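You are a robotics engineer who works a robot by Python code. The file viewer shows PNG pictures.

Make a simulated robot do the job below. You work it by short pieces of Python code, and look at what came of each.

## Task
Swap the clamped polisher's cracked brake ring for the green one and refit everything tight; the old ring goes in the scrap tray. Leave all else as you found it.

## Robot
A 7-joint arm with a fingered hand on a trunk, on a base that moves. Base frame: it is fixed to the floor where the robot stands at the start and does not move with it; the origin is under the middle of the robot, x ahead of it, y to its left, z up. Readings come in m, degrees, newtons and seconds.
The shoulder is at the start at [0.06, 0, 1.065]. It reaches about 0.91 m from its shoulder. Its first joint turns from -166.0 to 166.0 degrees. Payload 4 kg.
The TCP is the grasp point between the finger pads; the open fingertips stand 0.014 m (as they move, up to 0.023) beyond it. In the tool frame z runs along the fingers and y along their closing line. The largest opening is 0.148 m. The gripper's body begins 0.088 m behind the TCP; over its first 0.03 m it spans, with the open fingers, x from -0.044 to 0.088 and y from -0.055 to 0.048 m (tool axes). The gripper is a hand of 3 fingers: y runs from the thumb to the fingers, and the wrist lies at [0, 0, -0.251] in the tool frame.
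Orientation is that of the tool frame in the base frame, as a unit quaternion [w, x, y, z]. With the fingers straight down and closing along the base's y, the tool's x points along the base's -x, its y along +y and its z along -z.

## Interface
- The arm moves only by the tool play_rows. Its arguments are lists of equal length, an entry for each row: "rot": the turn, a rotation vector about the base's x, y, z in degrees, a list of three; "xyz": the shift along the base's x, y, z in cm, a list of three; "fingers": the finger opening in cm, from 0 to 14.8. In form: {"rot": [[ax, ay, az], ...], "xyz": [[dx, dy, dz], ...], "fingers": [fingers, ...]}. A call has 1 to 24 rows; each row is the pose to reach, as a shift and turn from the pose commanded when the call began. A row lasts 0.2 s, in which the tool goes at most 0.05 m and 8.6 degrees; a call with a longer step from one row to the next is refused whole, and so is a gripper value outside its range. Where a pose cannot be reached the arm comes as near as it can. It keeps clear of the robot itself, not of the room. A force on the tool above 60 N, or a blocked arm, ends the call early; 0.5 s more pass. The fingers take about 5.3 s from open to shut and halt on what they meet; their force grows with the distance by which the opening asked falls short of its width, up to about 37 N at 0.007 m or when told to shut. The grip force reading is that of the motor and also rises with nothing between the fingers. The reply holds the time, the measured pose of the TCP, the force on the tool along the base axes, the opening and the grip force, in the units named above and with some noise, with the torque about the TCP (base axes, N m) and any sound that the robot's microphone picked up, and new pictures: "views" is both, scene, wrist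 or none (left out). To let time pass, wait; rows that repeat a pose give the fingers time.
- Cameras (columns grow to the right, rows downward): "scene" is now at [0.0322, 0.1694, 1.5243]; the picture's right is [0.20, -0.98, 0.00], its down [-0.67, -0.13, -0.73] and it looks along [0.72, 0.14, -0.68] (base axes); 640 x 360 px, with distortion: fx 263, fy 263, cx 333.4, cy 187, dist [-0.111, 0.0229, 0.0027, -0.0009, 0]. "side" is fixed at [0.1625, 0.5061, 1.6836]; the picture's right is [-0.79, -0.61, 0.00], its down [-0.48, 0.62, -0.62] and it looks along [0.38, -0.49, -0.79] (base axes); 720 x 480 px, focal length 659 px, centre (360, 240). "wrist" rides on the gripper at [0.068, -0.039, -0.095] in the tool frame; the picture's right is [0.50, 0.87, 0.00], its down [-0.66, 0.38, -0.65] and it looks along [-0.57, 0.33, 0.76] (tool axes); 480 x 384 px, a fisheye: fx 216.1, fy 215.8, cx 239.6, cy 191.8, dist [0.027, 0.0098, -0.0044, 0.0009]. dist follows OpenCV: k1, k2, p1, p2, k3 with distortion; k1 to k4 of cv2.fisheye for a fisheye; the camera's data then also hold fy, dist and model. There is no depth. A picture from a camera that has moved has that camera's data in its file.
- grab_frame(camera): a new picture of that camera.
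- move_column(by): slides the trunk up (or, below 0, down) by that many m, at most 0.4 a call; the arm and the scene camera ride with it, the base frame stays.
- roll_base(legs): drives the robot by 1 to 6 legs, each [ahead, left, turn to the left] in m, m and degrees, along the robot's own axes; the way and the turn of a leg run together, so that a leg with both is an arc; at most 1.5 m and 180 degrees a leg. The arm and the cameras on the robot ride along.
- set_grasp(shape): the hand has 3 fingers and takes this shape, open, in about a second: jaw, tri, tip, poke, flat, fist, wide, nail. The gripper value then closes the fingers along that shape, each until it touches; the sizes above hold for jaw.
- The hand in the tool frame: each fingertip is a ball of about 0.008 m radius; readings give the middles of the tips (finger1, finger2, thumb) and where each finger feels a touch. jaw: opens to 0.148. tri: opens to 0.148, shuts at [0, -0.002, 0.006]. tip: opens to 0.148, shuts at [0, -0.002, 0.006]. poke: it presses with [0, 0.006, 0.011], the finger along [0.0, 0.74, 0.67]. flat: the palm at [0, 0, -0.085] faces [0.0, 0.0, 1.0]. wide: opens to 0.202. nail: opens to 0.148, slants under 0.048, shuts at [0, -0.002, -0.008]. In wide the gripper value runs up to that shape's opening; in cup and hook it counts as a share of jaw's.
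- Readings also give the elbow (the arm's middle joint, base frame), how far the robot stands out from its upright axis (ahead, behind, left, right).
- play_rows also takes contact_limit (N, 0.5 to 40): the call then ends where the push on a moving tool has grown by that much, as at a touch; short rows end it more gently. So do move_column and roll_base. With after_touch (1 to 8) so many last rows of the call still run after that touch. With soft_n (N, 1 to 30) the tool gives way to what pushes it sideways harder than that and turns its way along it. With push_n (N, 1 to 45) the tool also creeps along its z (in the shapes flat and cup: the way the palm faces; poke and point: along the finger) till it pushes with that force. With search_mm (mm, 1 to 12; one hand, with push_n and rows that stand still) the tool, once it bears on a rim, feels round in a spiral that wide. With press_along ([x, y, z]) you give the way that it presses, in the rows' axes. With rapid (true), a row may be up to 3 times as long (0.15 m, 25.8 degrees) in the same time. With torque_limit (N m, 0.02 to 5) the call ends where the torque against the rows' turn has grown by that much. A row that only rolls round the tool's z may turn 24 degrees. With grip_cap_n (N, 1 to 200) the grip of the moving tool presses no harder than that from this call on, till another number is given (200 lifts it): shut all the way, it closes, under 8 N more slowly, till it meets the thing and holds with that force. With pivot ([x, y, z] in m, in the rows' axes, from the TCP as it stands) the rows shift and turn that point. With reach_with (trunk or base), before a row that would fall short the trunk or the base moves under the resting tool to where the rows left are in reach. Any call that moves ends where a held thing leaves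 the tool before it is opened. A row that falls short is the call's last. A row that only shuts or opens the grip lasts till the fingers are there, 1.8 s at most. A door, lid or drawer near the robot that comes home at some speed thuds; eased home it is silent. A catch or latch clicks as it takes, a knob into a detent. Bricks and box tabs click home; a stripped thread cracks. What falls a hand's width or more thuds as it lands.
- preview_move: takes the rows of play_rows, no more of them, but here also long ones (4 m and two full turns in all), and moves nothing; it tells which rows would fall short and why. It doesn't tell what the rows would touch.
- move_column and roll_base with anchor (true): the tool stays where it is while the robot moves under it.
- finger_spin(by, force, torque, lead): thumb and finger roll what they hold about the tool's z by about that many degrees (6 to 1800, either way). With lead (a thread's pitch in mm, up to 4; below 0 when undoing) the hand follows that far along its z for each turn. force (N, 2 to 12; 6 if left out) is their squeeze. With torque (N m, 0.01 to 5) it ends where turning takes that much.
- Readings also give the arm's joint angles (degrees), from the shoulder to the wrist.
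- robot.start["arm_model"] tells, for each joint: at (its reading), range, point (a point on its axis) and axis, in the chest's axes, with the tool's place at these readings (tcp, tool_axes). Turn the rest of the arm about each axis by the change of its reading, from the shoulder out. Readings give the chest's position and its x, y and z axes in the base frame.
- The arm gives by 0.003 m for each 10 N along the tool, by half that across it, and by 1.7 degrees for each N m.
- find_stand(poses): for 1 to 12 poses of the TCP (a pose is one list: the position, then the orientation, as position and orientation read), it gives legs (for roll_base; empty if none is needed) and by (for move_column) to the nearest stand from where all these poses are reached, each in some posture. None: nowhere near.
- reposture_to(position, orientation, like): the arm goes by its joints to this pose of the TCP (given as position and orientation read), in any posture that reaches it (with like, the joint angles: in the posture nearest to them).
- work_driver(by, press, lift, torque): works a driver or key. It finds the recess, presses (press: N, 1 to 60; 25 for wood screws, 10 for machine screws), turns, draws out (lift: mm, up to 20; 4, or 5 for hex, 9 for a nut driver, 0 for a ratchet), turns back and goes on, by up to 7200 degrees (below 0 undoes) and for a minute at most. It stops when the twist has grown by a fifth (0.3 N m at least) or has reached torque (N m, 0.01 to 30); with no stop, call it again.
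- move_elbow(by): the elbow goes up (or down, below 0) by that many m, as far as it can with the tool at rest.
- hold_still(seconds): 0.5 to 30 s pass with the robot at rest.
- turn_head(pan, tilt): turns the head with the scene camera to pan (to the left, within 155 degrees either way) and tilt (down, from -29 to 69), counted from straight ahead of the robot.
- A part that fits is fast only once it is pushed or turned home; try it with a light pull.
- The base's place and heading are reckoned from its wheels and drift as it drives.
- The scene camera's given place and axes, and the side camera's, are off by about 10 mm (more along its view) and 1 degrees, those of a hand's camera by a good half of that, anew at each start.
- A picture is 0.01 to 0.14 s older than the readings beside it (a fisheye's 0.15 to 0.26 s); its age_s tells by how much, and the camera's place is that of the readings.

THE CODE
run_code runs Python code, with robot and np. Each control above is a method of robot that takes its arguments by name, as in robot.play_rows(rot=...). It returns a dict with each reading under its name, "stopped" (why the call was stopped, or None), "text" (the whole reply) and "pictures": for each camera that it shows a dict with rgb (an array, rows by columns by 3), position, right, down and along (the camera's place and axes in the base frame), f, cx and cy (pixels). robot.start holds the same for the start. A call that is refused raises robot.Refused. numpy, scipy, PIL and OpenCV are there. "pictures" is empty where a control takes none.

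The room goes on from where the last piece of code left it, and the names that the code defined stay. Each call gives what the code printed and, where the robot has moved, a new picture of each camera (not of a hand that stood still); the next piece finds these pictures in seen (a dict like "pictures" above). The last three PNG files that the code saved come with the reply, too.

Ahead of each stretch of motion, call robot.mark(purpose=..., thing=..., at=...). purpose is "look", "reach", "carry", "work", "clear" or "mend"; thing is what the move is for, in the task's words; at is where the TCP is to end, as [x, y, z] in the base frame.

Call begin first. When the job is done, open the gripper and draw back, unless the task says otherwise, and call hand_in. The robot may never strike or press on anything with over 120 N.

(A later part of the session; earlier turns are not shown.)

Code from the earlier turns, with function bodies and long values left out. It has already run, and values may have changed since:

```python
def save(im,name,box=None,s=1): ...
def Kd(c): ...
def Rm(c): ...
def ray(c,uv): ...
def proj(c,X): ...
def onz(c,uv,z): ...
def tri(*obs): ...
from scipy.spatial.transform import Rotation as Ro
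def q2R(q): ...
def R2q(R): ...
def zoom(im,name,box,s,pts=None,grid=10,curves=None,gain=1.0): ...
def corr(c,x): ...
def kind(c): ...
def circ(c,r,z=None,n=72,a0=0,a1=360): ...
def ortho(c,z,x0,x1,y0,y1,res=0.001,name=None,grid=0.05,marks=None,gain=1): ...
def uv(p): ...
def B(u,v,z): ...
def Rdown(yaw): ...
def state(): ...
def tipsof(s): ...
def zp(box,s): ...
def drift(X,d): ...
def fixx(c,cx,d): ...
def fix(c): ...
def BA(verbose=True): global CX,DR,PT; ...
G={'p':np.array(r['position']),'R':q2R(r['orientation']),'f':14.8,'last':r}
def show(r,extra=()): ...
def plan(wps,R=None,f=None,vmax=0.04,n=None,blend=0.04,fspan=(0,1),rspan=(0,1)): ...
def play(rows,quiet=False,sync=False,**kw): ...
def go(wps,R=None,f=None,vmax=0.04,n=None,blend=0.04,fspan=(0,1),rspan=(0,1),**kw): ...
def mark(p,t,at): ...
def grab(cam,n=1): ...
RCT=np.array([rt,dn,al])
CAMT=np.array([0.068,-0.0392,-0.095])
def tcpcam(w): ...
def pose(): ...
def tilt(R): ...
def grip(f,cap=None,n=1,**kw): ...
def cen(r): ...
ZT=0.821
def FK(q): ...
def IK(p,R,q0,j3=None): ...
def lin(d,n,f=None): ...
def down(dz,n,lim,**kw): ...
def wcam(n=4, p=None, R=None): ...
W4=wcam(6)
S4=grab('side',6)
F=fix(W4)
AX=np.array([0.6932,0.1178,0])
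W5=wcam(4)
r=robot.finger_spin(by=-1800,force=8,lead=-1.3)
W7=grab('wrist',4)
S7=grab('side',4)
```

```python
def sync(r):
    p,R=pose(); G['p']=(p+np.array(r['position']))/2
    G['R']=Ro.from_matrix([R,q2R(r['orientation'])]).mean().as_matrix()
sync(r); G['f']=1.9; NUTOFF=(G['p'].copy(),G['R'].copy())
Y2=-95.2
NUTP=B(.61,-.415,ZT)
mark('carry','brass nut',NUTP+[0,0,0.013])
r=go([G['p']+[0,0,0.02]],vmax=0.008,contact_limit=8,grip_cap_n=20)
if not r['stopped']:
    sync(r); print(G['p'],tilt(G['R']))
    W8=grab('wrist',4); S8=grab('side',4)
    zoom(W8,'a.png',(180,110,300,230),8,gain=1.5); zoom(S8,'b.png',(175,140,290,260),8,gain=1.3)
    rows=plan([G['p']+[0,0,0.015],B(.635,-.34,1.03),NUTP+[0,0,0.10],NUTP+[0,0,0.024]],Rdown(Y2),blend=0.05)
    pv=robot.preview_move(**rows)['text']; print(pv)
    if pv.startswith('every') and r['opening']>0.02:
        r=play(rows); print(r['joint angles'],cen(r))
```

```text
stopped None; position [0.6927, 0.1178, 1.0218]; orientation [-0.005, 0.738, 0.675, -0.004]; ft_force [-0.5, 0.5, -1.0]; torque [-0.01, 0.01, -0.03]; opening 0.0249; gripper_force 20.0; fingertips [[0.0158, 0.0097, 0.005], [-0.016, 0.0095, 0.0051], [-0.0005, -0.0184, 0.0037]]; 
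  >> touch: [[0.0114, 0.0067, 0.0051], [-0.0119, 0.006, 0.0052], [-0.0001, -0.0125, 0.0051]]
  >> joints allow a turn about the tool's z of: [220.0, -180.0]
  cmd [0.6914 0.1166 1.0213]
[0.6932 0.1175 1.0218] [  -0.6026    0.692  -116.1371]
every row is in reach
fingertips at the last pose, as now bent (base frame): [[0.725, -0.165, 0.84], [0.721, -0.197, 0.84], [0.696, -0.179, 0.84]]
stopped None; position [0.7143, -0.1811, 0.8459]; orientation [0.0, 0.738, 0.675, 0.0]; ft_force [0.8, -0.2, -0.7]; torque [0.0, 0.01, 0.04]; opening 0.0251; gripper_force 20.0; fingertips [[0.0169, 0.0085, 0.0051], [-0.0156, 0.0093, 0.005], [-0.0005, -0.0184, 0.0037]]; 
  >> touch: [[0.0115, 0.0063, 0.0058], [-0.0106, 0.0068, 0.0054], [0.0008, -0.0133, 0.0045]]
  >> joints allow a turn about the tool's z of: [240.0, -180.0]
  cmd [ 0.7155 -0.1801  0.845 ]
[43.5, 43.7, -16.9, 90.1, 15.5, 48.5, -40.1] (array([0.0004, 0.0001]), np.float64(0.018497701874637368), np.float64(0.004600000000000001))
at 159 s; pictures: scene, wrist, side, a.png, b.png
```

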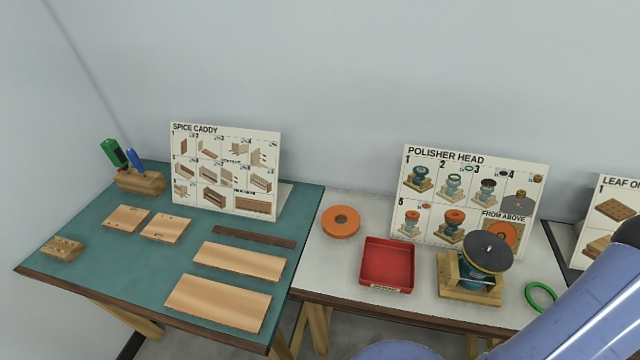

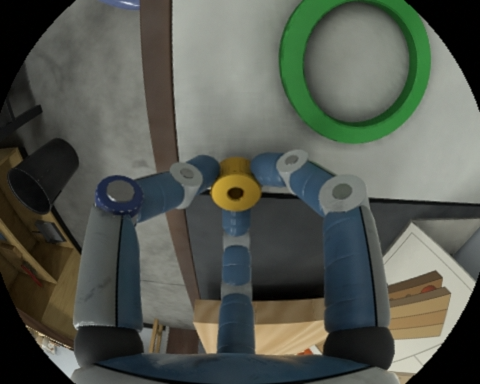

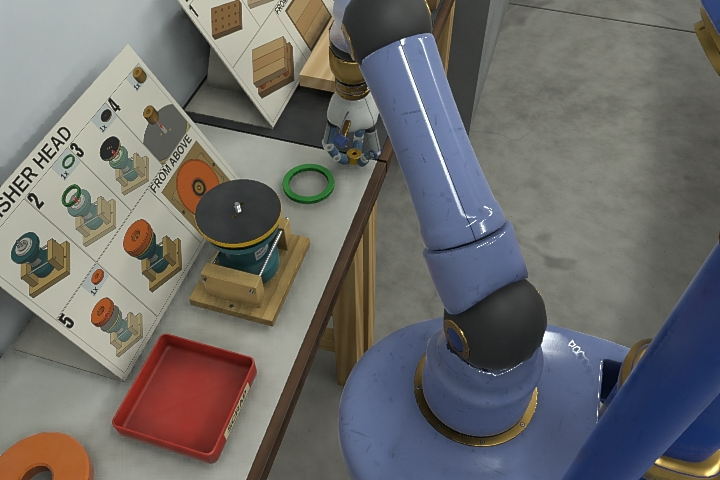

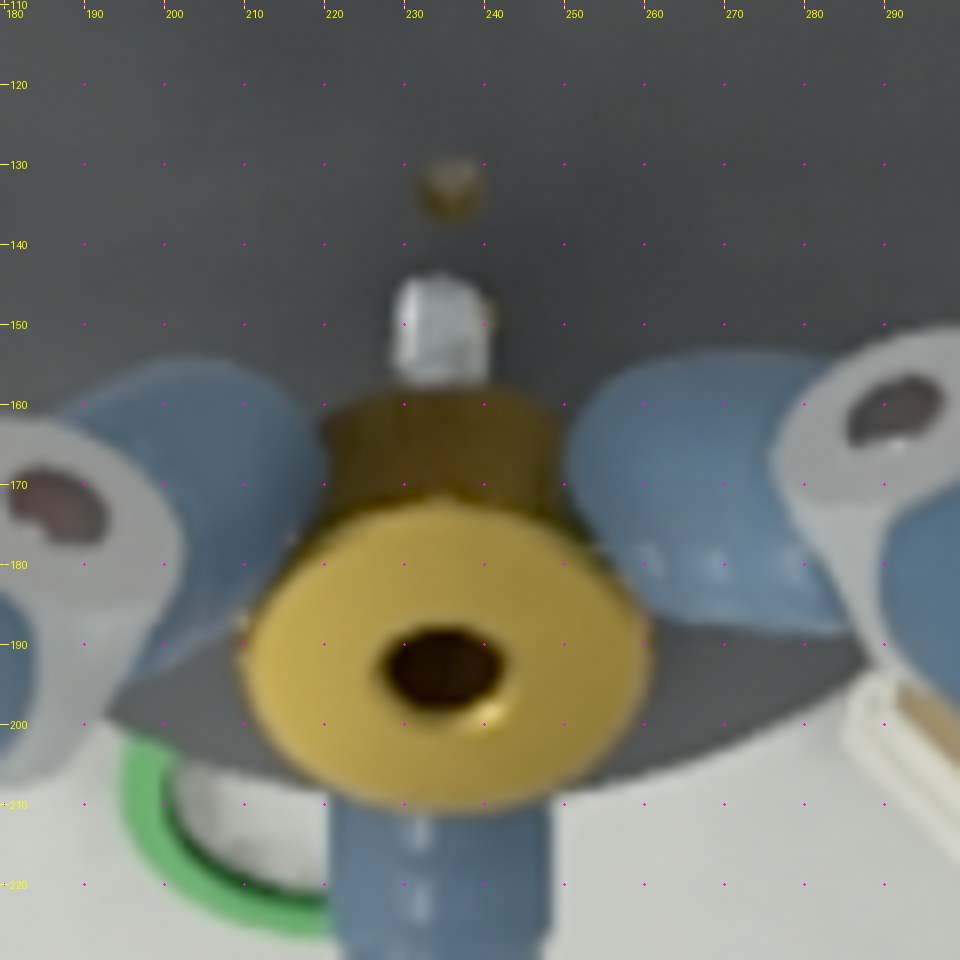

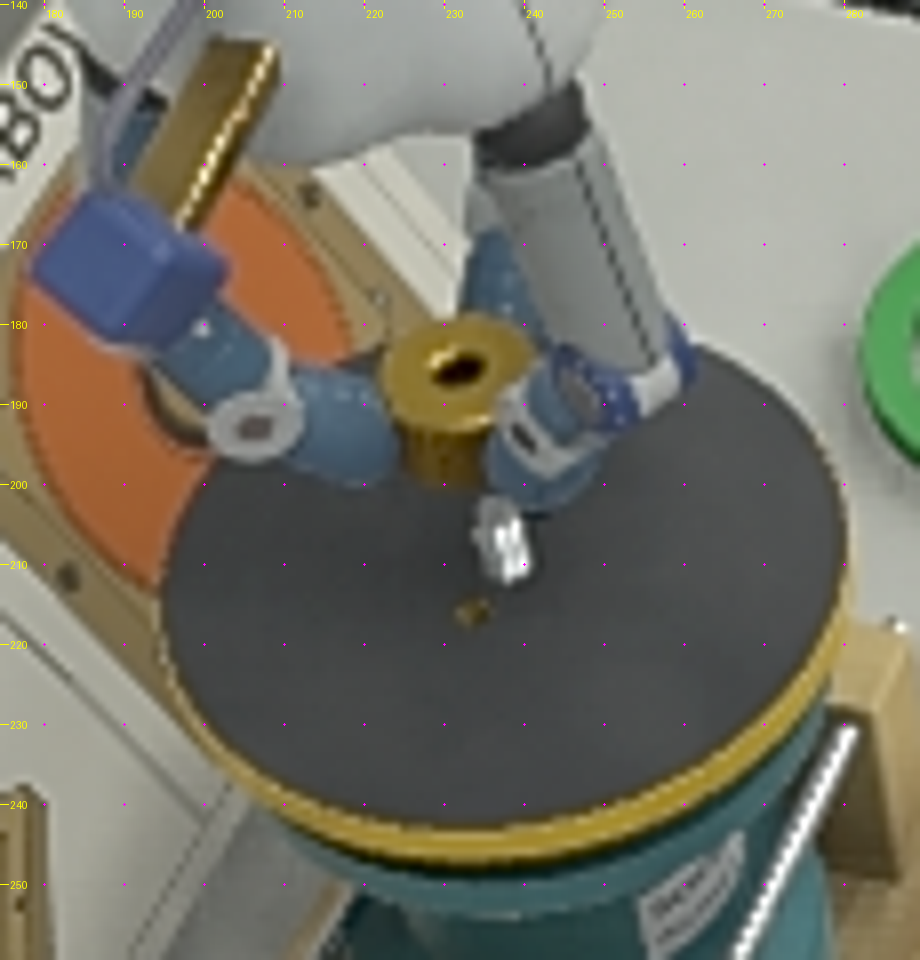

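```python
W9=wcam(6); S9=grab('side',6)
r=down(0.018,9,2.5); print(G['p'])
if r['stopped']:
    NUTSET=G['p'].copy(); Wn_held=wcam(4)
    mark('clear','brass nut',G['p'])
    r=grip(4.2)
    Wn_set=wcam(4)
    zoom(Wn_set,'b.png',(180,130,300,250),8,gain=1.2)
F=fix(W9); g=PT['green']
zoom(W9,'a.png',(270,0,440,150),7,curves=[proj(F,circ(g,.0465,.828)),proj(F,circ(g,.035,.828)),proj(F,circ(g,.035,.821))])
F=fix(S9); nt=PT['nuttop']
zoom(S9,'c.png',(185,170,290,260),12,gain=1.3,curves=[proj(F,circ(nt,.061,.978)),proj(F,circ(nt,.0625,.976,a0=60,a1=240,n=36)),proj(F,circ(nt,.0625,.969,a0=60,a1=240,n=36))])
```

```text
stopped stopped in row 7: the force on the tool changed by as much as was asked; the commanded pose now lies on the row's line, as far along as the tool got; position [0.7141, -0.1793, 0.8345]; orientation [0.0, 0.738, 0.675, 0.0]; ft_force [-0.5, 0.4, 0.7]; torque [0.03, -0.02, 0.01]; opening 0.0251; gripper_force 20.3; fingertips [[0.0174, 0.0089, 0.0049], [-0.0151, 0.0099, 0.005], [-0.0005, -0.0184, 0.0037]]; 
  >> touch: [[0.0116, 0.0065, 0.0055], [-0.0111, 0.0076, 0.005], [-0.0001, -0.0125, 0.005]]
  >> joints allow a turn about the tool's z of: [240.0, -180.0]
  >> stopped in row 7: the force on the tool changed by as much as was asked; the commanded pose now lies on the row's line, as far along as the tool got
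  cmd [ 0.7141 -0.1793  0.8345]
[ 0.7155 -0.1801  0.8346]
stopped None; position [0.7141, -0.1792, 0.8342]; orientation [0.0, 0.738, 0.675, 0.0]; ft_force [-0.6, -0.5, -0.3]; torque [-0.03, 0.02, -0.02]; opening 0.041; gripper_force 0.0; fingertips [[0.0216, 0.014, 0.0036], [-0.021, 0.0113, 0.0047], [0.0, -0.0241, 0.0037]]; 
  >> mean force: [0.12, -0.09, 1.61]
  >> joints allow a turn about the tool's z of: [240.0, -180.0]
  cmd [ 0.7155 -0.1801  0.8346]
at 162 s; pictures: scene, wrist, side, b.png, a.png, c.png
```

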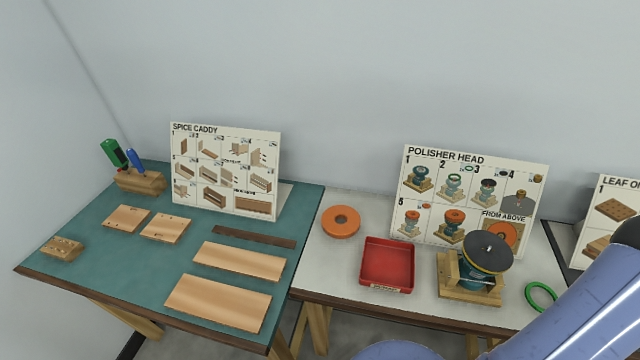

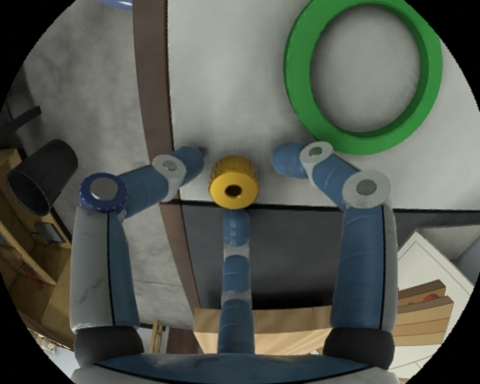

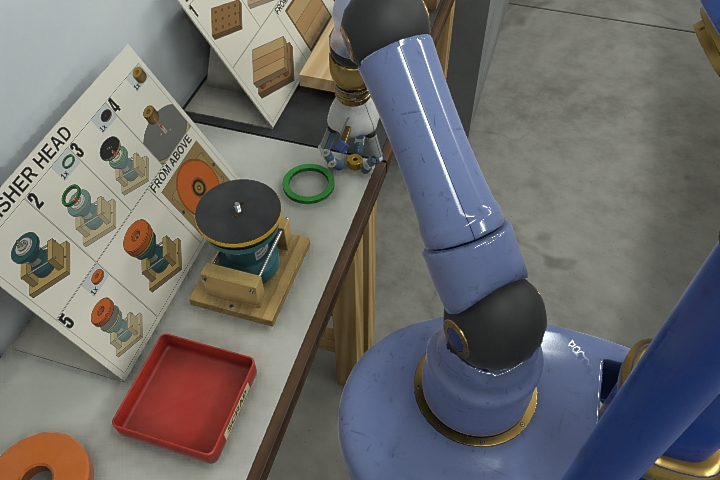

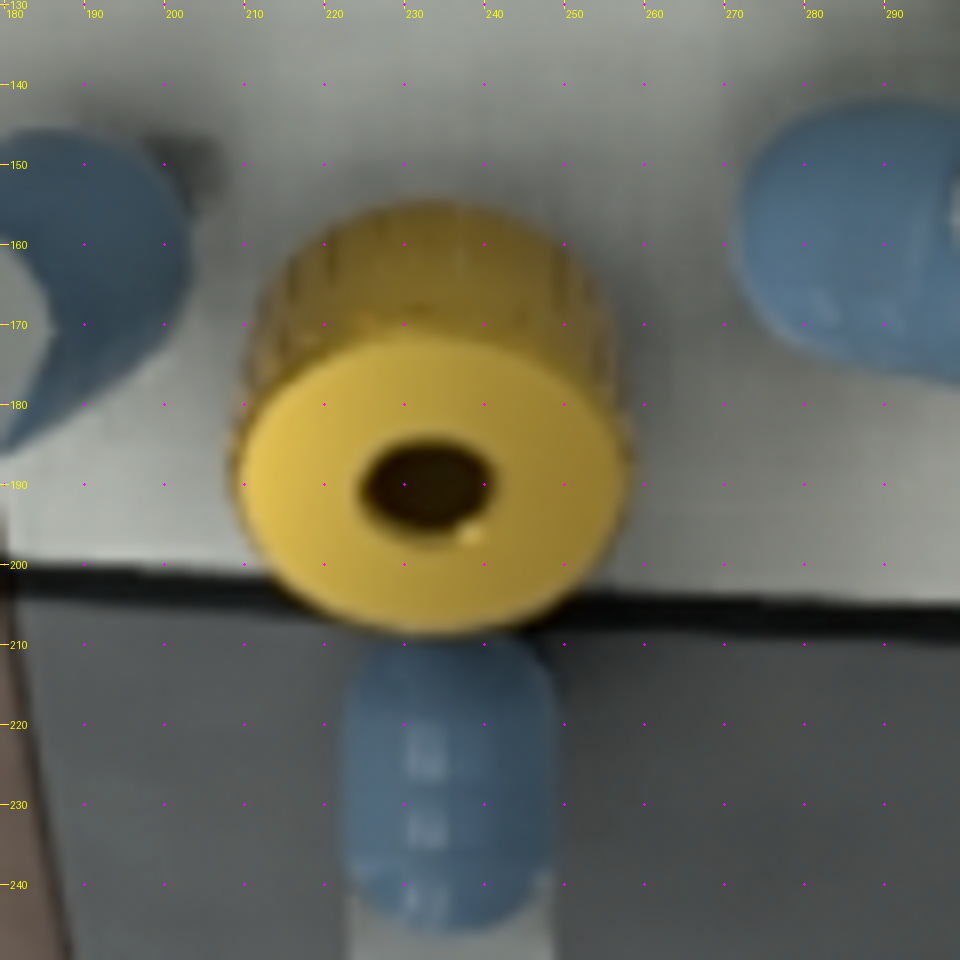

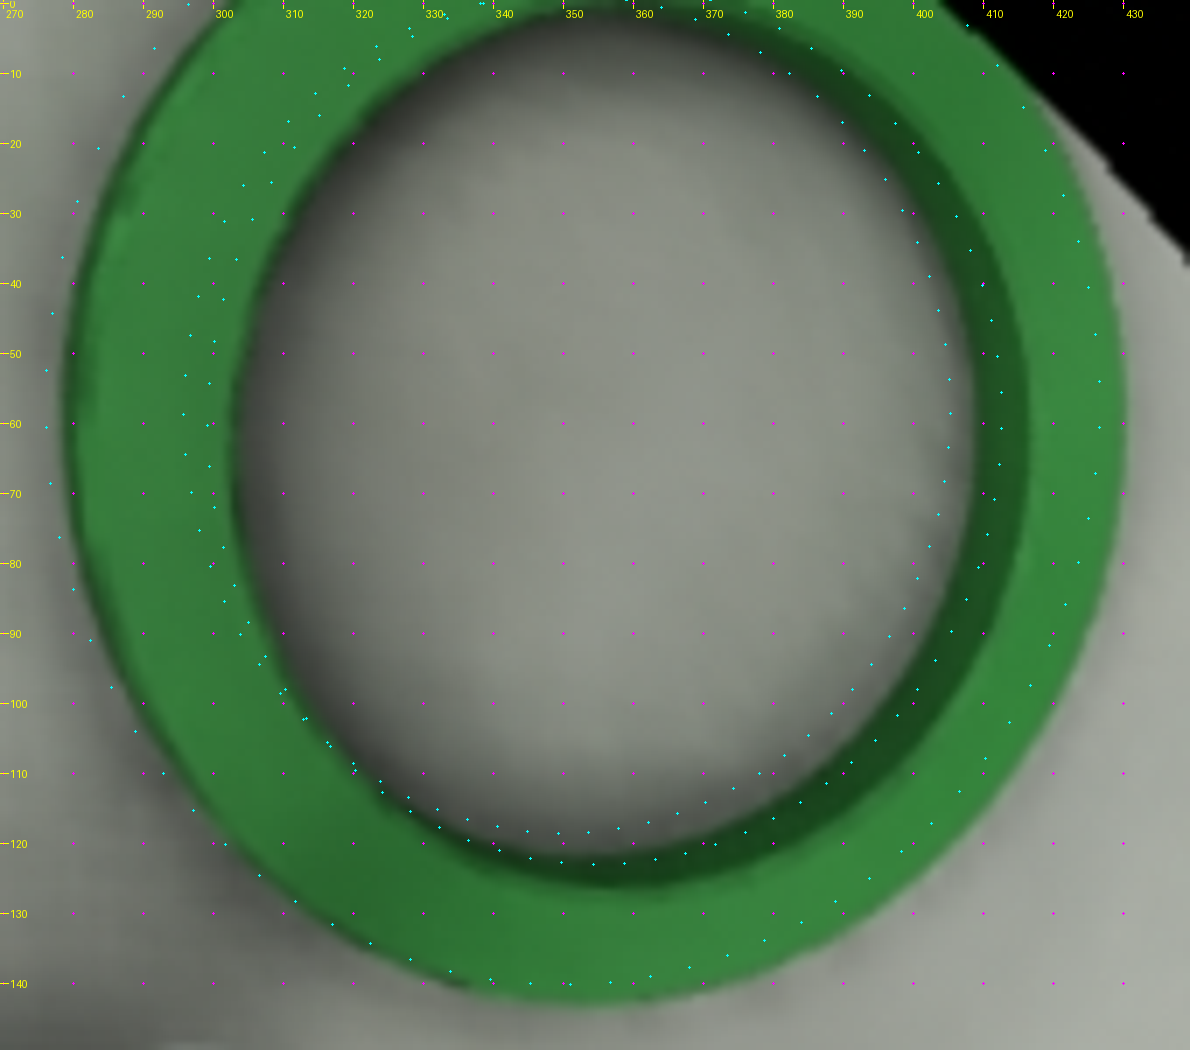

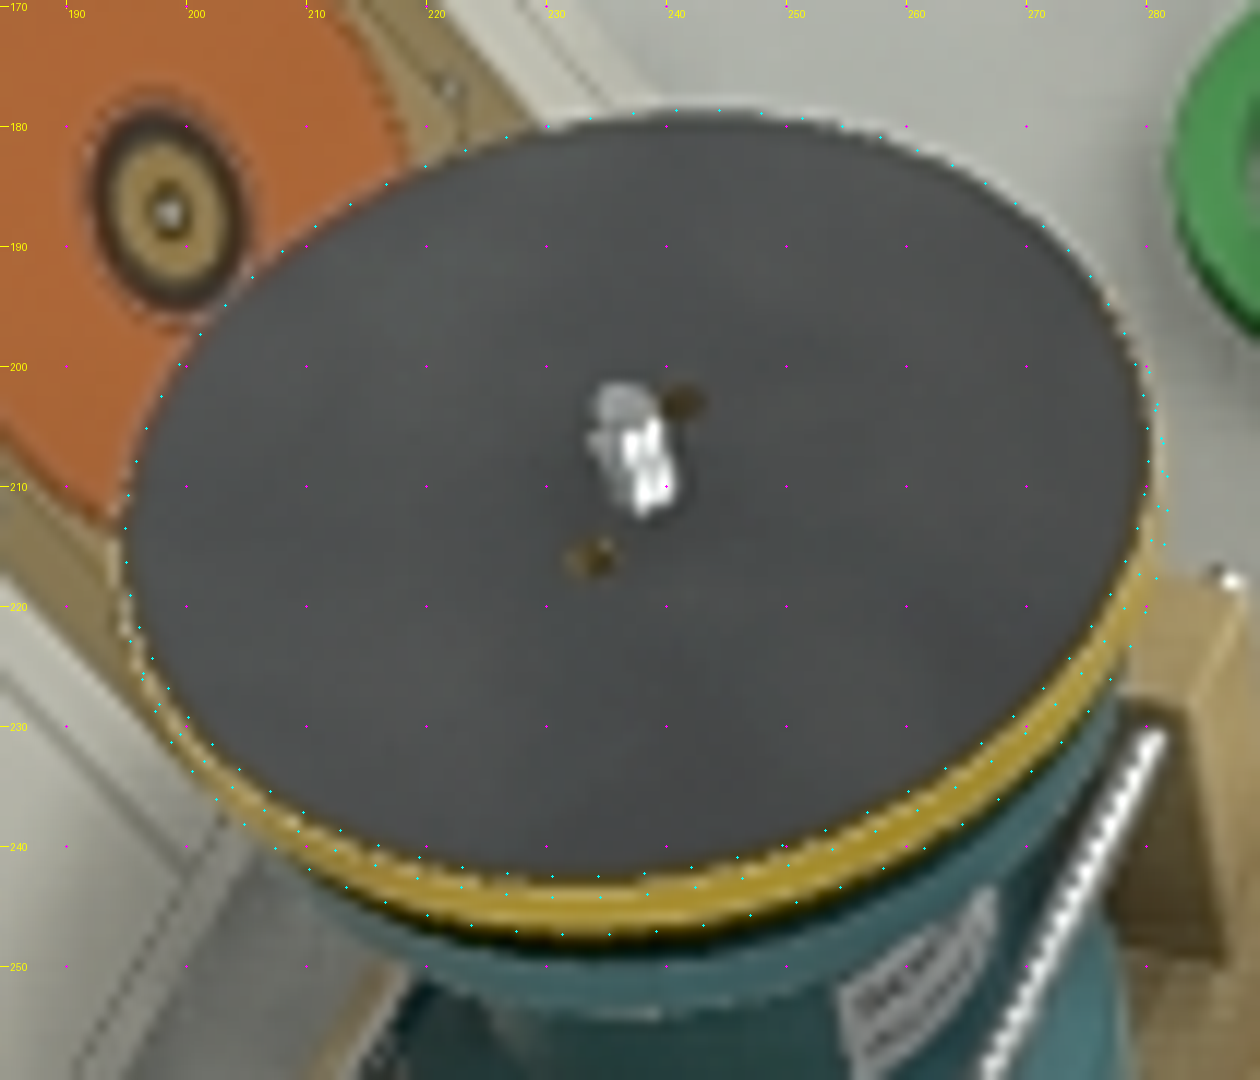

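```python
AX=np.array([0.6930,0.1176,0])
mark('reach','backing plate',AX+[0,0,1.005])
rows=plan([NUTP+[0,0,0.19],AX+[0,0,1.05],AX+[0,0,1.005]],f=14.3,blend=0.07,fspan=(0.15,1),n=21)
pv=robot.preview_move(**rows)['text']; print(pv)
if pv.startswith('every'):
    r=play(rows); print(r['joint angles'],cen(r))
W10=wcam(6); print(W10['meas'])
F=fix(W10)
zoom(W10,'a.png',(90,50,390,290),4,gain=1.3,pts=proj(F,G['p']+np.array(r['fingertips'])@G['R'].T),curves=[proj(F,circ(AX,.0035,.992,n=12)),proj(F,circ(AX,.061,.978))])
```

```text
every row is in reach
fingertips at the last pose, as now bent (base frame): [[0.706, 0.138, 1.001], [0.701, 0.096, 1.001], [0.667, 0.12, 1.001]]
stopped None; position [0.6914, 0.1168, 1.0039]; orientation [0.0, 0.738, 0.675, 0.0]; ft_force [0.4, -0.1, -0.3]; torque [0.02, -0.01, 0.0]; opening 0.1422; gripper_force 0.1; fingertips [[0.0692, 0.0396, 0.0061], [-0.0683, 0.0397, 0.0059], [0.0001, -0.0804, 0.0057]]; 
  >> joints allow a turn about the tool's z of: [220.0, -180.0]
  cmd [0.693  0.1176 1.005 ]
[10.4, 12.4, -10.9, 107.9, 2.7, 60.0, 3.8] (array([ 0.0004, -0.0007]), np.float64(0.07971103872158612), np.float64(0.0059))
[0.6913 0.1163 1.0051]
at 167 s; pictures: scene, wrist, side, a.png
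```

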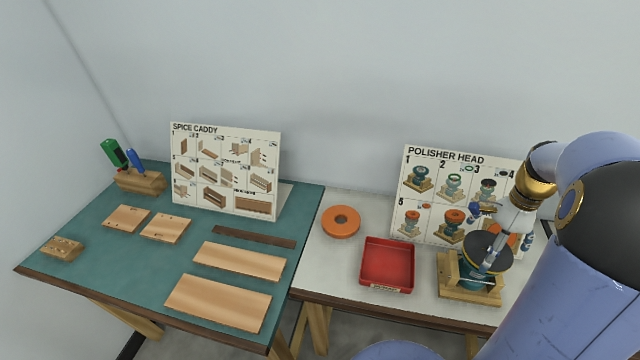

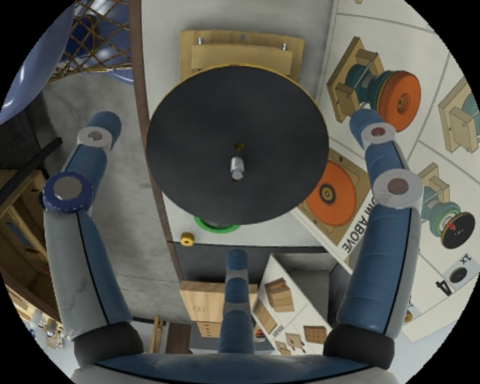

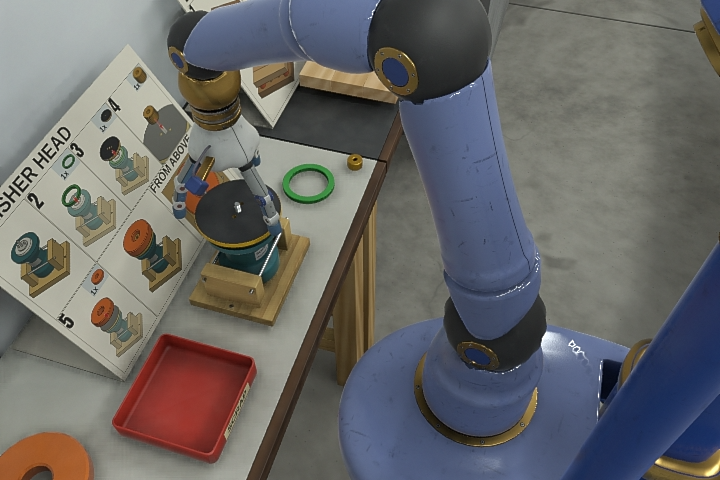

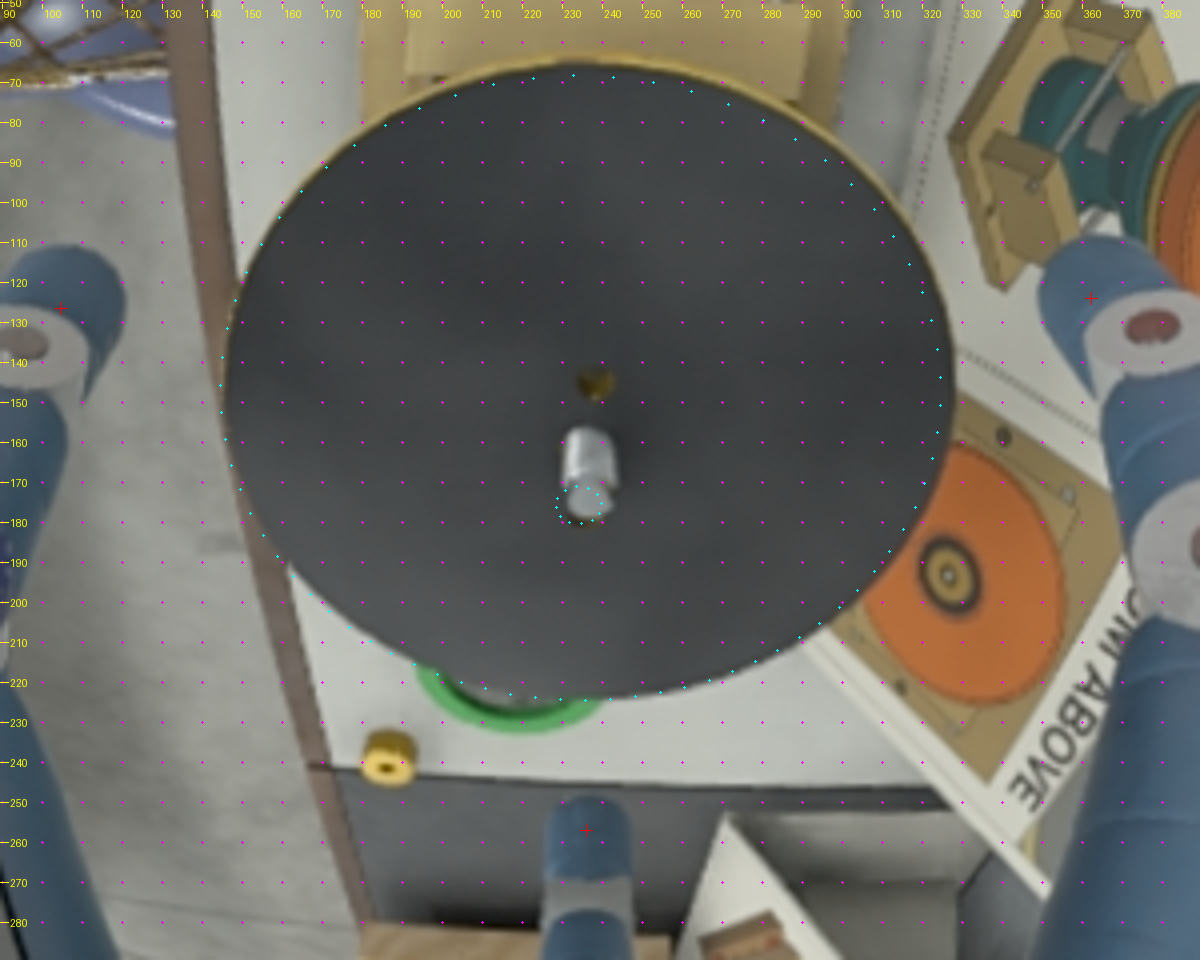

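```python
tgt=G['p']+[0.0006,0.0010,-0.0245]
mark('reach','backing plate',tgt)
r=go([tgt],f=13.6,vmax=0.015); m1=(np.array(r['position'])+pose()[0])/2
Wpl_open=wcam(4)
r=grip(11.2,22); print(cen(r)); m2=(np.array(r['position'])+pose()[0])/2; print(m1,m2)
Wpl=wcam(6); Spl=grab('side',6); PLGRIP=(G['p'].copy(),G['R'].copy(),m1,m2,r)
zoom(Wpl,'a.png',(90,50,390,290),4,gain=1.3); zoom(Spl,'b.png',(165,160,300,265),9,gain=1.3)
```

```text
stopped None; position [0.6928, 0.1173, 0.9804]; orientation [0.0, 0.738, 0.675, 0.0]; ft_force [0.8, 0.4, 0.5]; torque [0.03, 0.0, -0.01]; opening 0.1359; gripper_force 0.0; fingertips [[0.0601, 0.0347, 0.0077], [-0.0603, 0.0355, 0.0084], [0.0007, -0.0719, 0.0066]]; 
  >> joints allow a turn about the tool's z of: [220.0, -180.0]
  cmd [0.6936 0.1186 0.9805]
stopped None; position [0.6918, 0.1179, 0.9806]; orientation [0.0, 0.738, 0.675, 0.0]; ft_force [-0.8, 1.4, 0.2]; torque [0.02, 0.06, -0.03]; opening 0.1199; gripper_force 22.6; fingertips [[0.0564, 0.0328, 0.0071], [-0.0582, 0.0326, 0.0074], [-0.0008, -0.0655, 0.0068]]; 
  >> mean force: [-0.23, 0.71, 0.18]
  >> touch: [[0.0517, 0.0307, 0.0067], [-0.0544, 0.0303, 0.007], [0.0007, -0.0614, 0.0051]]
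  >> joints allow a turn about the tool's z of: [220.0, -180.0]
  cmd [0.6936 0.1186 0.9805]
(array([-0.0008,  0.0003]), np.float64(0.06581743444113333), np.float64(0.0070999999999999995))
[0.6926 0.1171 0.98  ] [0.6919 0.1177 0.9803]
at 169 s; pictures: scene, wrist, side, a.png, b.png
```

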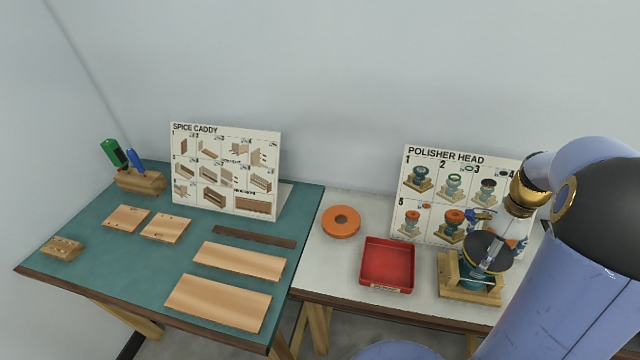

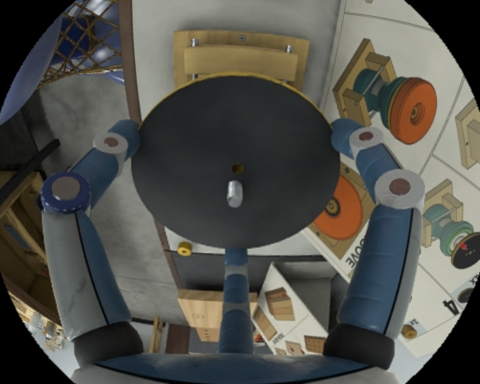

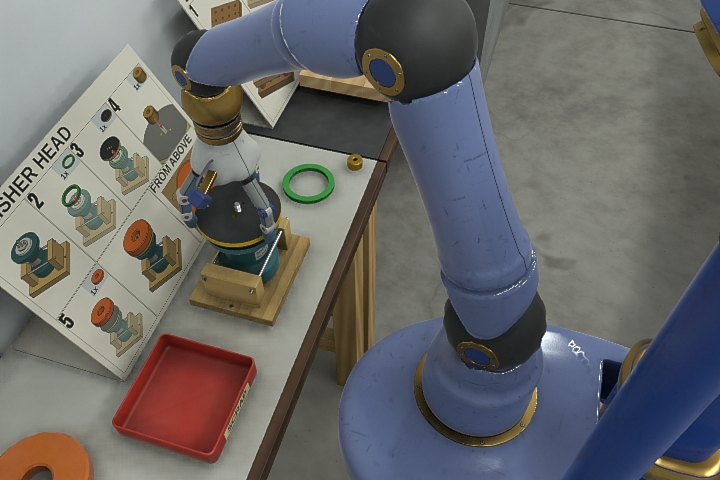

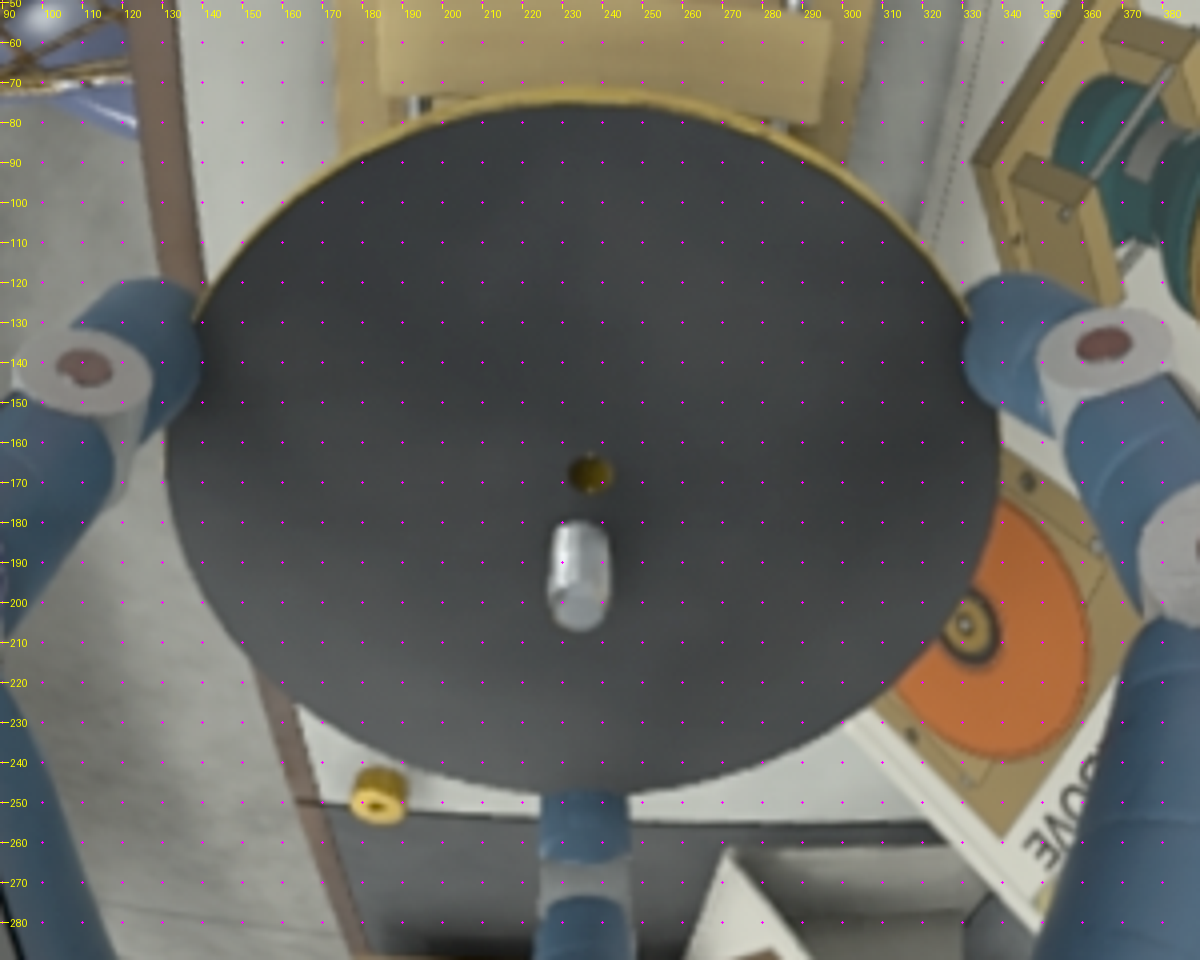

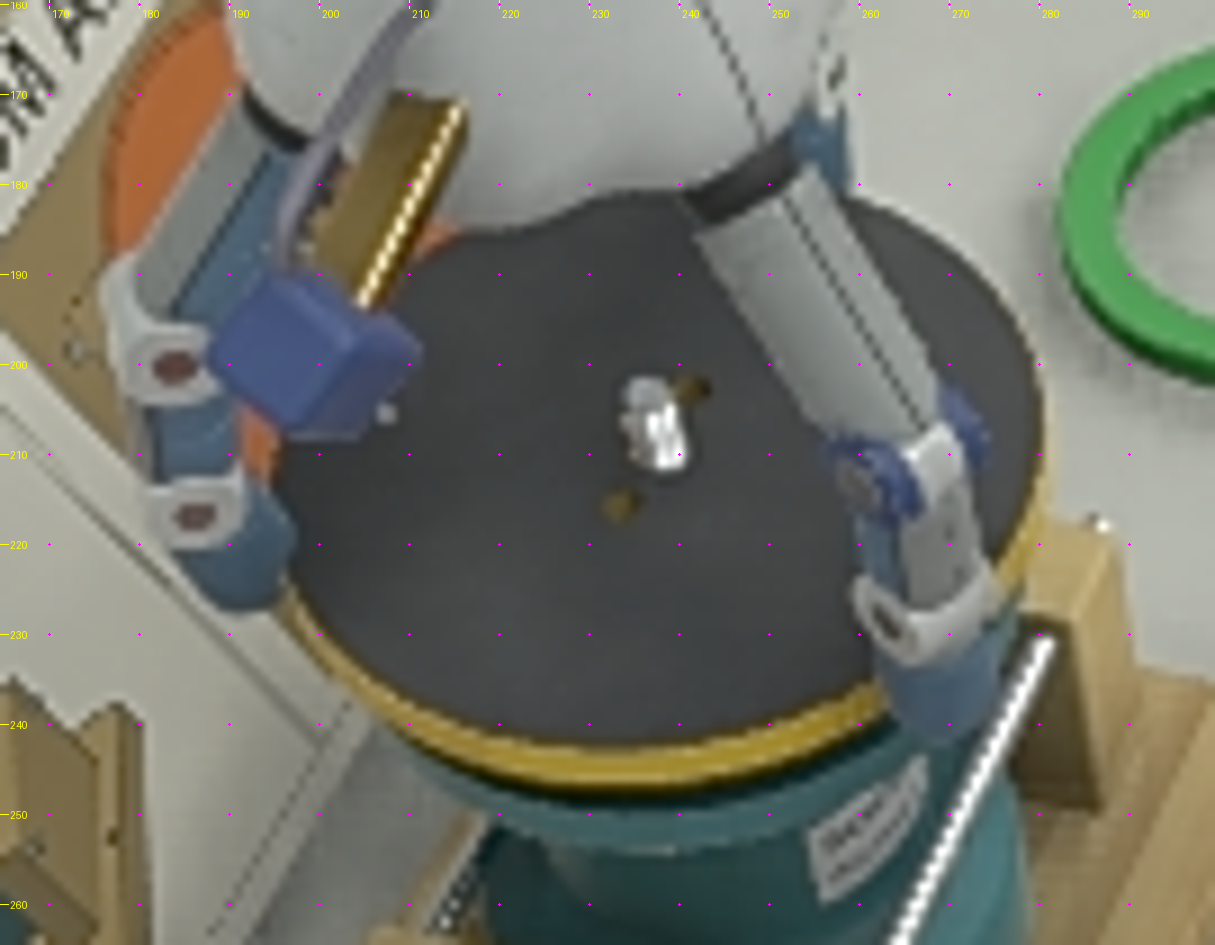

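```python
G['p']=G['p']+[-0.0013,-0.0011,-0.0002]; NUTSET=NUTSET+[-0.0013,0,0]; PLG=G['p'].copy()
tgt=G['p']+[0,0,0.036]
mark('work','backing plate',tgt)
r=go([tgt],vmax=0.005,contact_limit=20); print(cen(r))
Wpl_up=wcam(6); Spl_up=grab('side',6); print(Wpl_up['meas'])
zoom(Wpl_up,'a.png',(90,50,390,290),4,gain=1.3); zoom(Spl_up,'b.png',(165,140,300,265),9,gain=1.3)
```

```text
stopped None; position [0.6931, 0.119, 1.0173]; orientation [0.0, 0.738, 0.675, 0.0]; ft_force [0.5, 0.9, -2.0]; torque [-0.01, 0.03, -0.01]; opening 0.1194; gripper_force 21.7; fingertips [[0.0564, 0.0328, 0.0071], [-0.0582, 0.0326, 0.0074], [-0.0008, -0.0655, 0.0068]]; 
  >> touch: [[0.0516, 0.031, 0.0071], [-0.0544, 0.03, 0.0069], [0.001, -0.0607, 0.0048]]
  >> joints allow a turn about the tool's z of: [170.0, -180.0]
  cmd [0.6923 0.1175 1.0163]
(array([-0.0008,  0.0003]), np.float64(0.06581743444113333), np.float64(0.0070999999999999995))
[0.691  0.1187 1.0173]
at 172 s; pictures: scene, wrist, side, a.png, b.png
```

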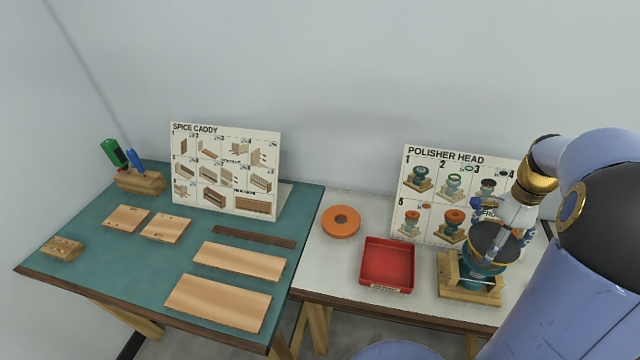

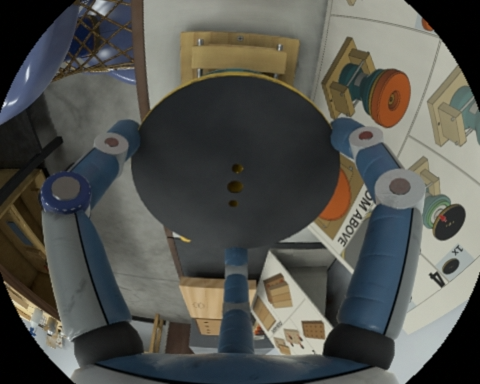

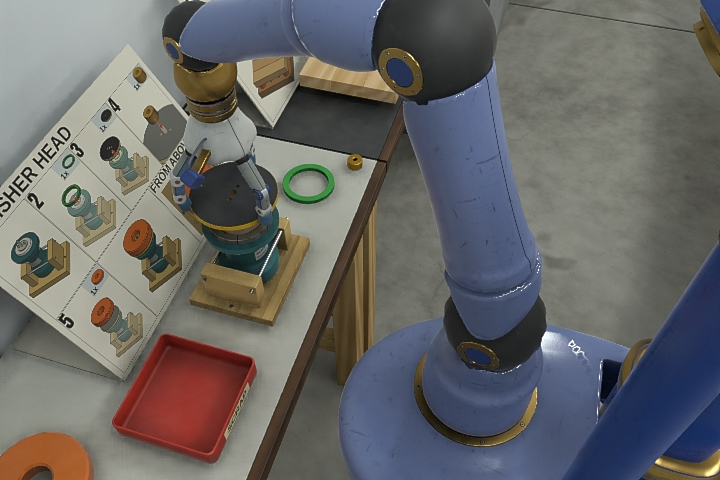

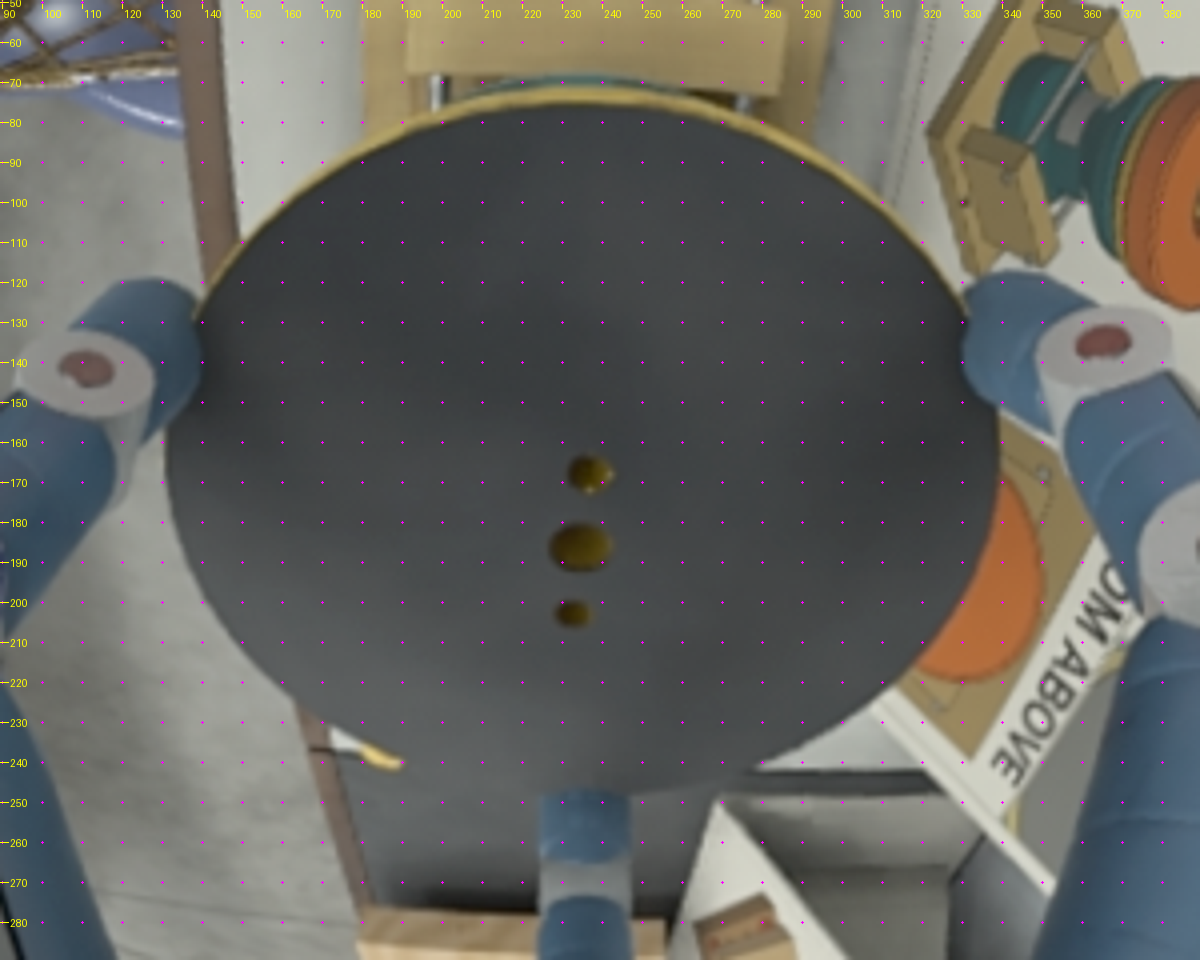

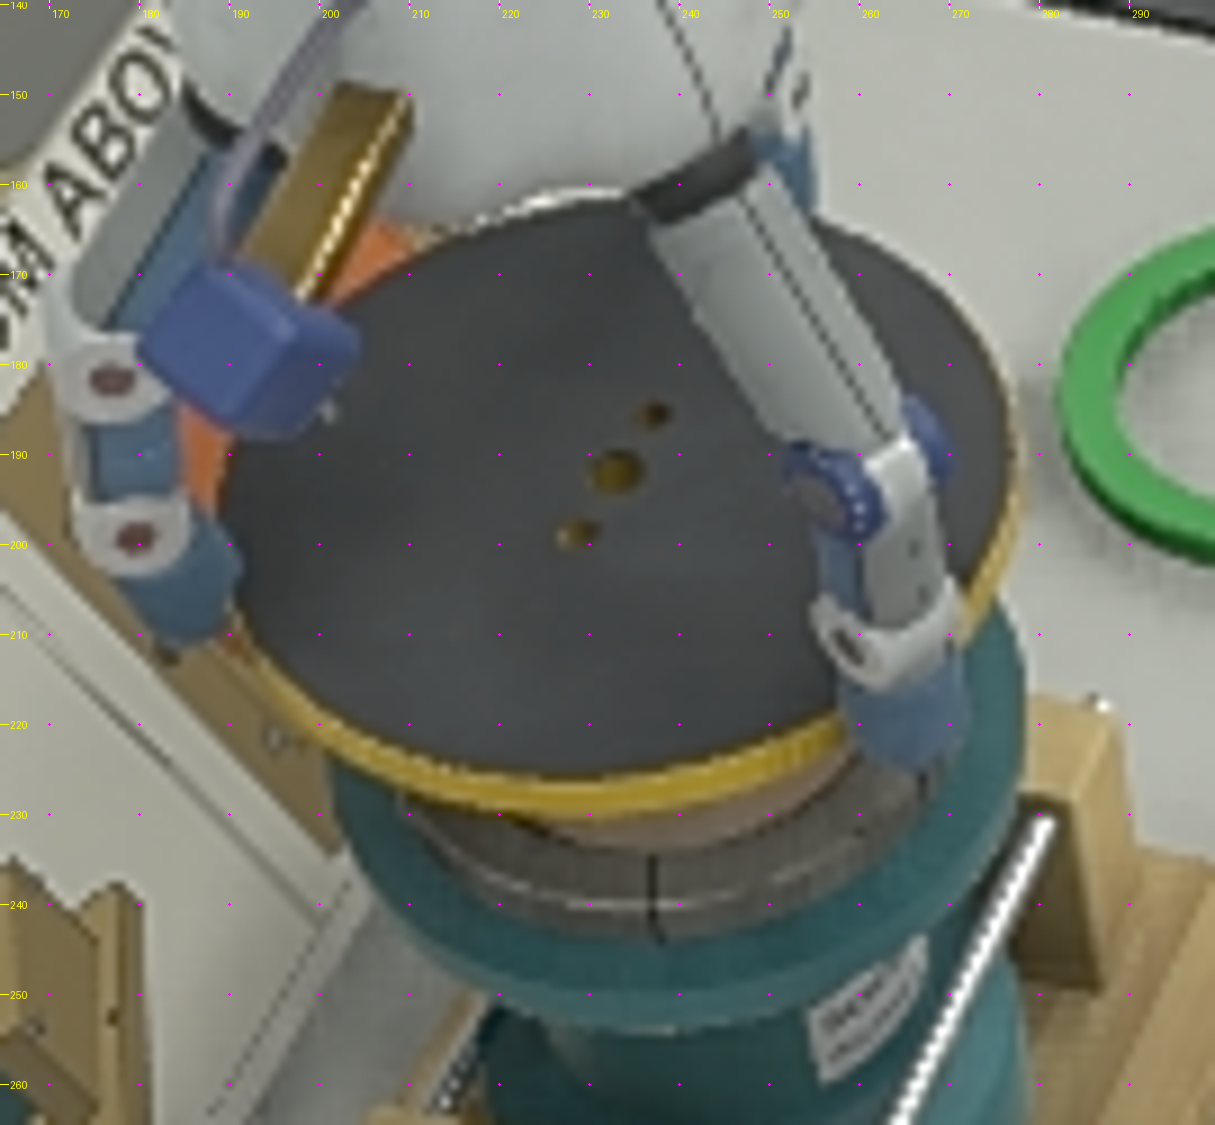

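```python
PLP=B(.655,.282,ZT)
mark('carry','backing plate',PLP+[0,0,0.014])
rows=plan([G['p']+[0,0,0.02],B(.66,.18,1.03),PLP+[0,0,0.13],PLP+[0,0,0.024]],blend=0.06,vmax=0.035)
pv=robot.preview_move(**rows)['text']; print(pv)
if pv.startswith('every'):
    r=play(rows); print(r['joint angles'],cen(r))
    if not r['stopped']:
        r=down(0.016,8,2.5); print(G['p'],cen(r))
S11=grab('side',8); C11=grab('scene',8)
zoom(S11,'a.png',(185,170,290,260),12,gain=1.3); zoom(C11,'b.png',(455,222,525,285),16,gain=1.3)
```

```text
every row is in reach
fingertips at the last pose, as now bent (base frame): [[0.556, 0.545, 0.838], [0.545, 0.43, 0.838], [0.452, 0.497, 0.838]]
stopped None; position [0.5178, 0.493, 0.8456]; orientation [0.001, 0.738, 0.675, 0.0]; ft_force [0.1, 0.3, -1.1]; torque [0.01, 0.01, -0.01]; opening 0.1187; gripper_force 21.9; fingertips [[0.0567, 0.0318, 0.0077], [-0.0581, 0.0326, 0.0067], [-0.0001, -0.0661, 0.0062]]; 
  >> touch: [[0.0521, 0.0305, 0.0077], [-0.0545, 0.0291, 0.007], [0.001, -0.0622, 0.0051]]
  >> joints allow a turn about the tool's z of: [160.0, -290.0]
  cmd [0.5182 0.4899 0.845 ]
[-30.3, 33.8, 9.4, 107.3, -8.2, 39.6, 70.8] (array([-0.0009, -0.0002]), np.float64(0.06591147535115431), np.float64(0.006866666666666667))
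stopped stopped in row 7: the force on the tool changed by as much as was asked; the commanded pose now lies on the row's line, as far along as the tool got; position [0.5183, 0.4927, 0.8365]; orientation [0.0, 0.738, 0.675, 0.0]; ft_force [-0.6, 0.0, -0.6]; torque [0.0, 0.0, -0.03]; opening 0.1186; gripper_force 22.5; fingertips [[0.0567, 0.0318, 0.0077], [-0.0586, 0.0329, 0.0069], [-0.0001, -0.0661, 0.0062]]; 
  >> touch: [[0.0532, 0.0303, 0.007], [-0.0544, 0.0297, 0.0075], [0.0012, -0.0625, 0.0053]]
  >> joints allow a turn about the tool's z of: [160.0, -290.0]
  >> stopped in row 7: the force on the tool changed by as much as was asked; the commanded pose now lies on the row's line, as far along as the tool got
  cmd [0.5183 0.4927 0.8365]
[0.5182 0.4899 0.8358] (array([-0.0013, -0.    ]), np.float64(0.06610959685085503), np.float64(0.006933333333333333))
at 178 s; pictures: scene, wrist, side, a.png, b.png
```

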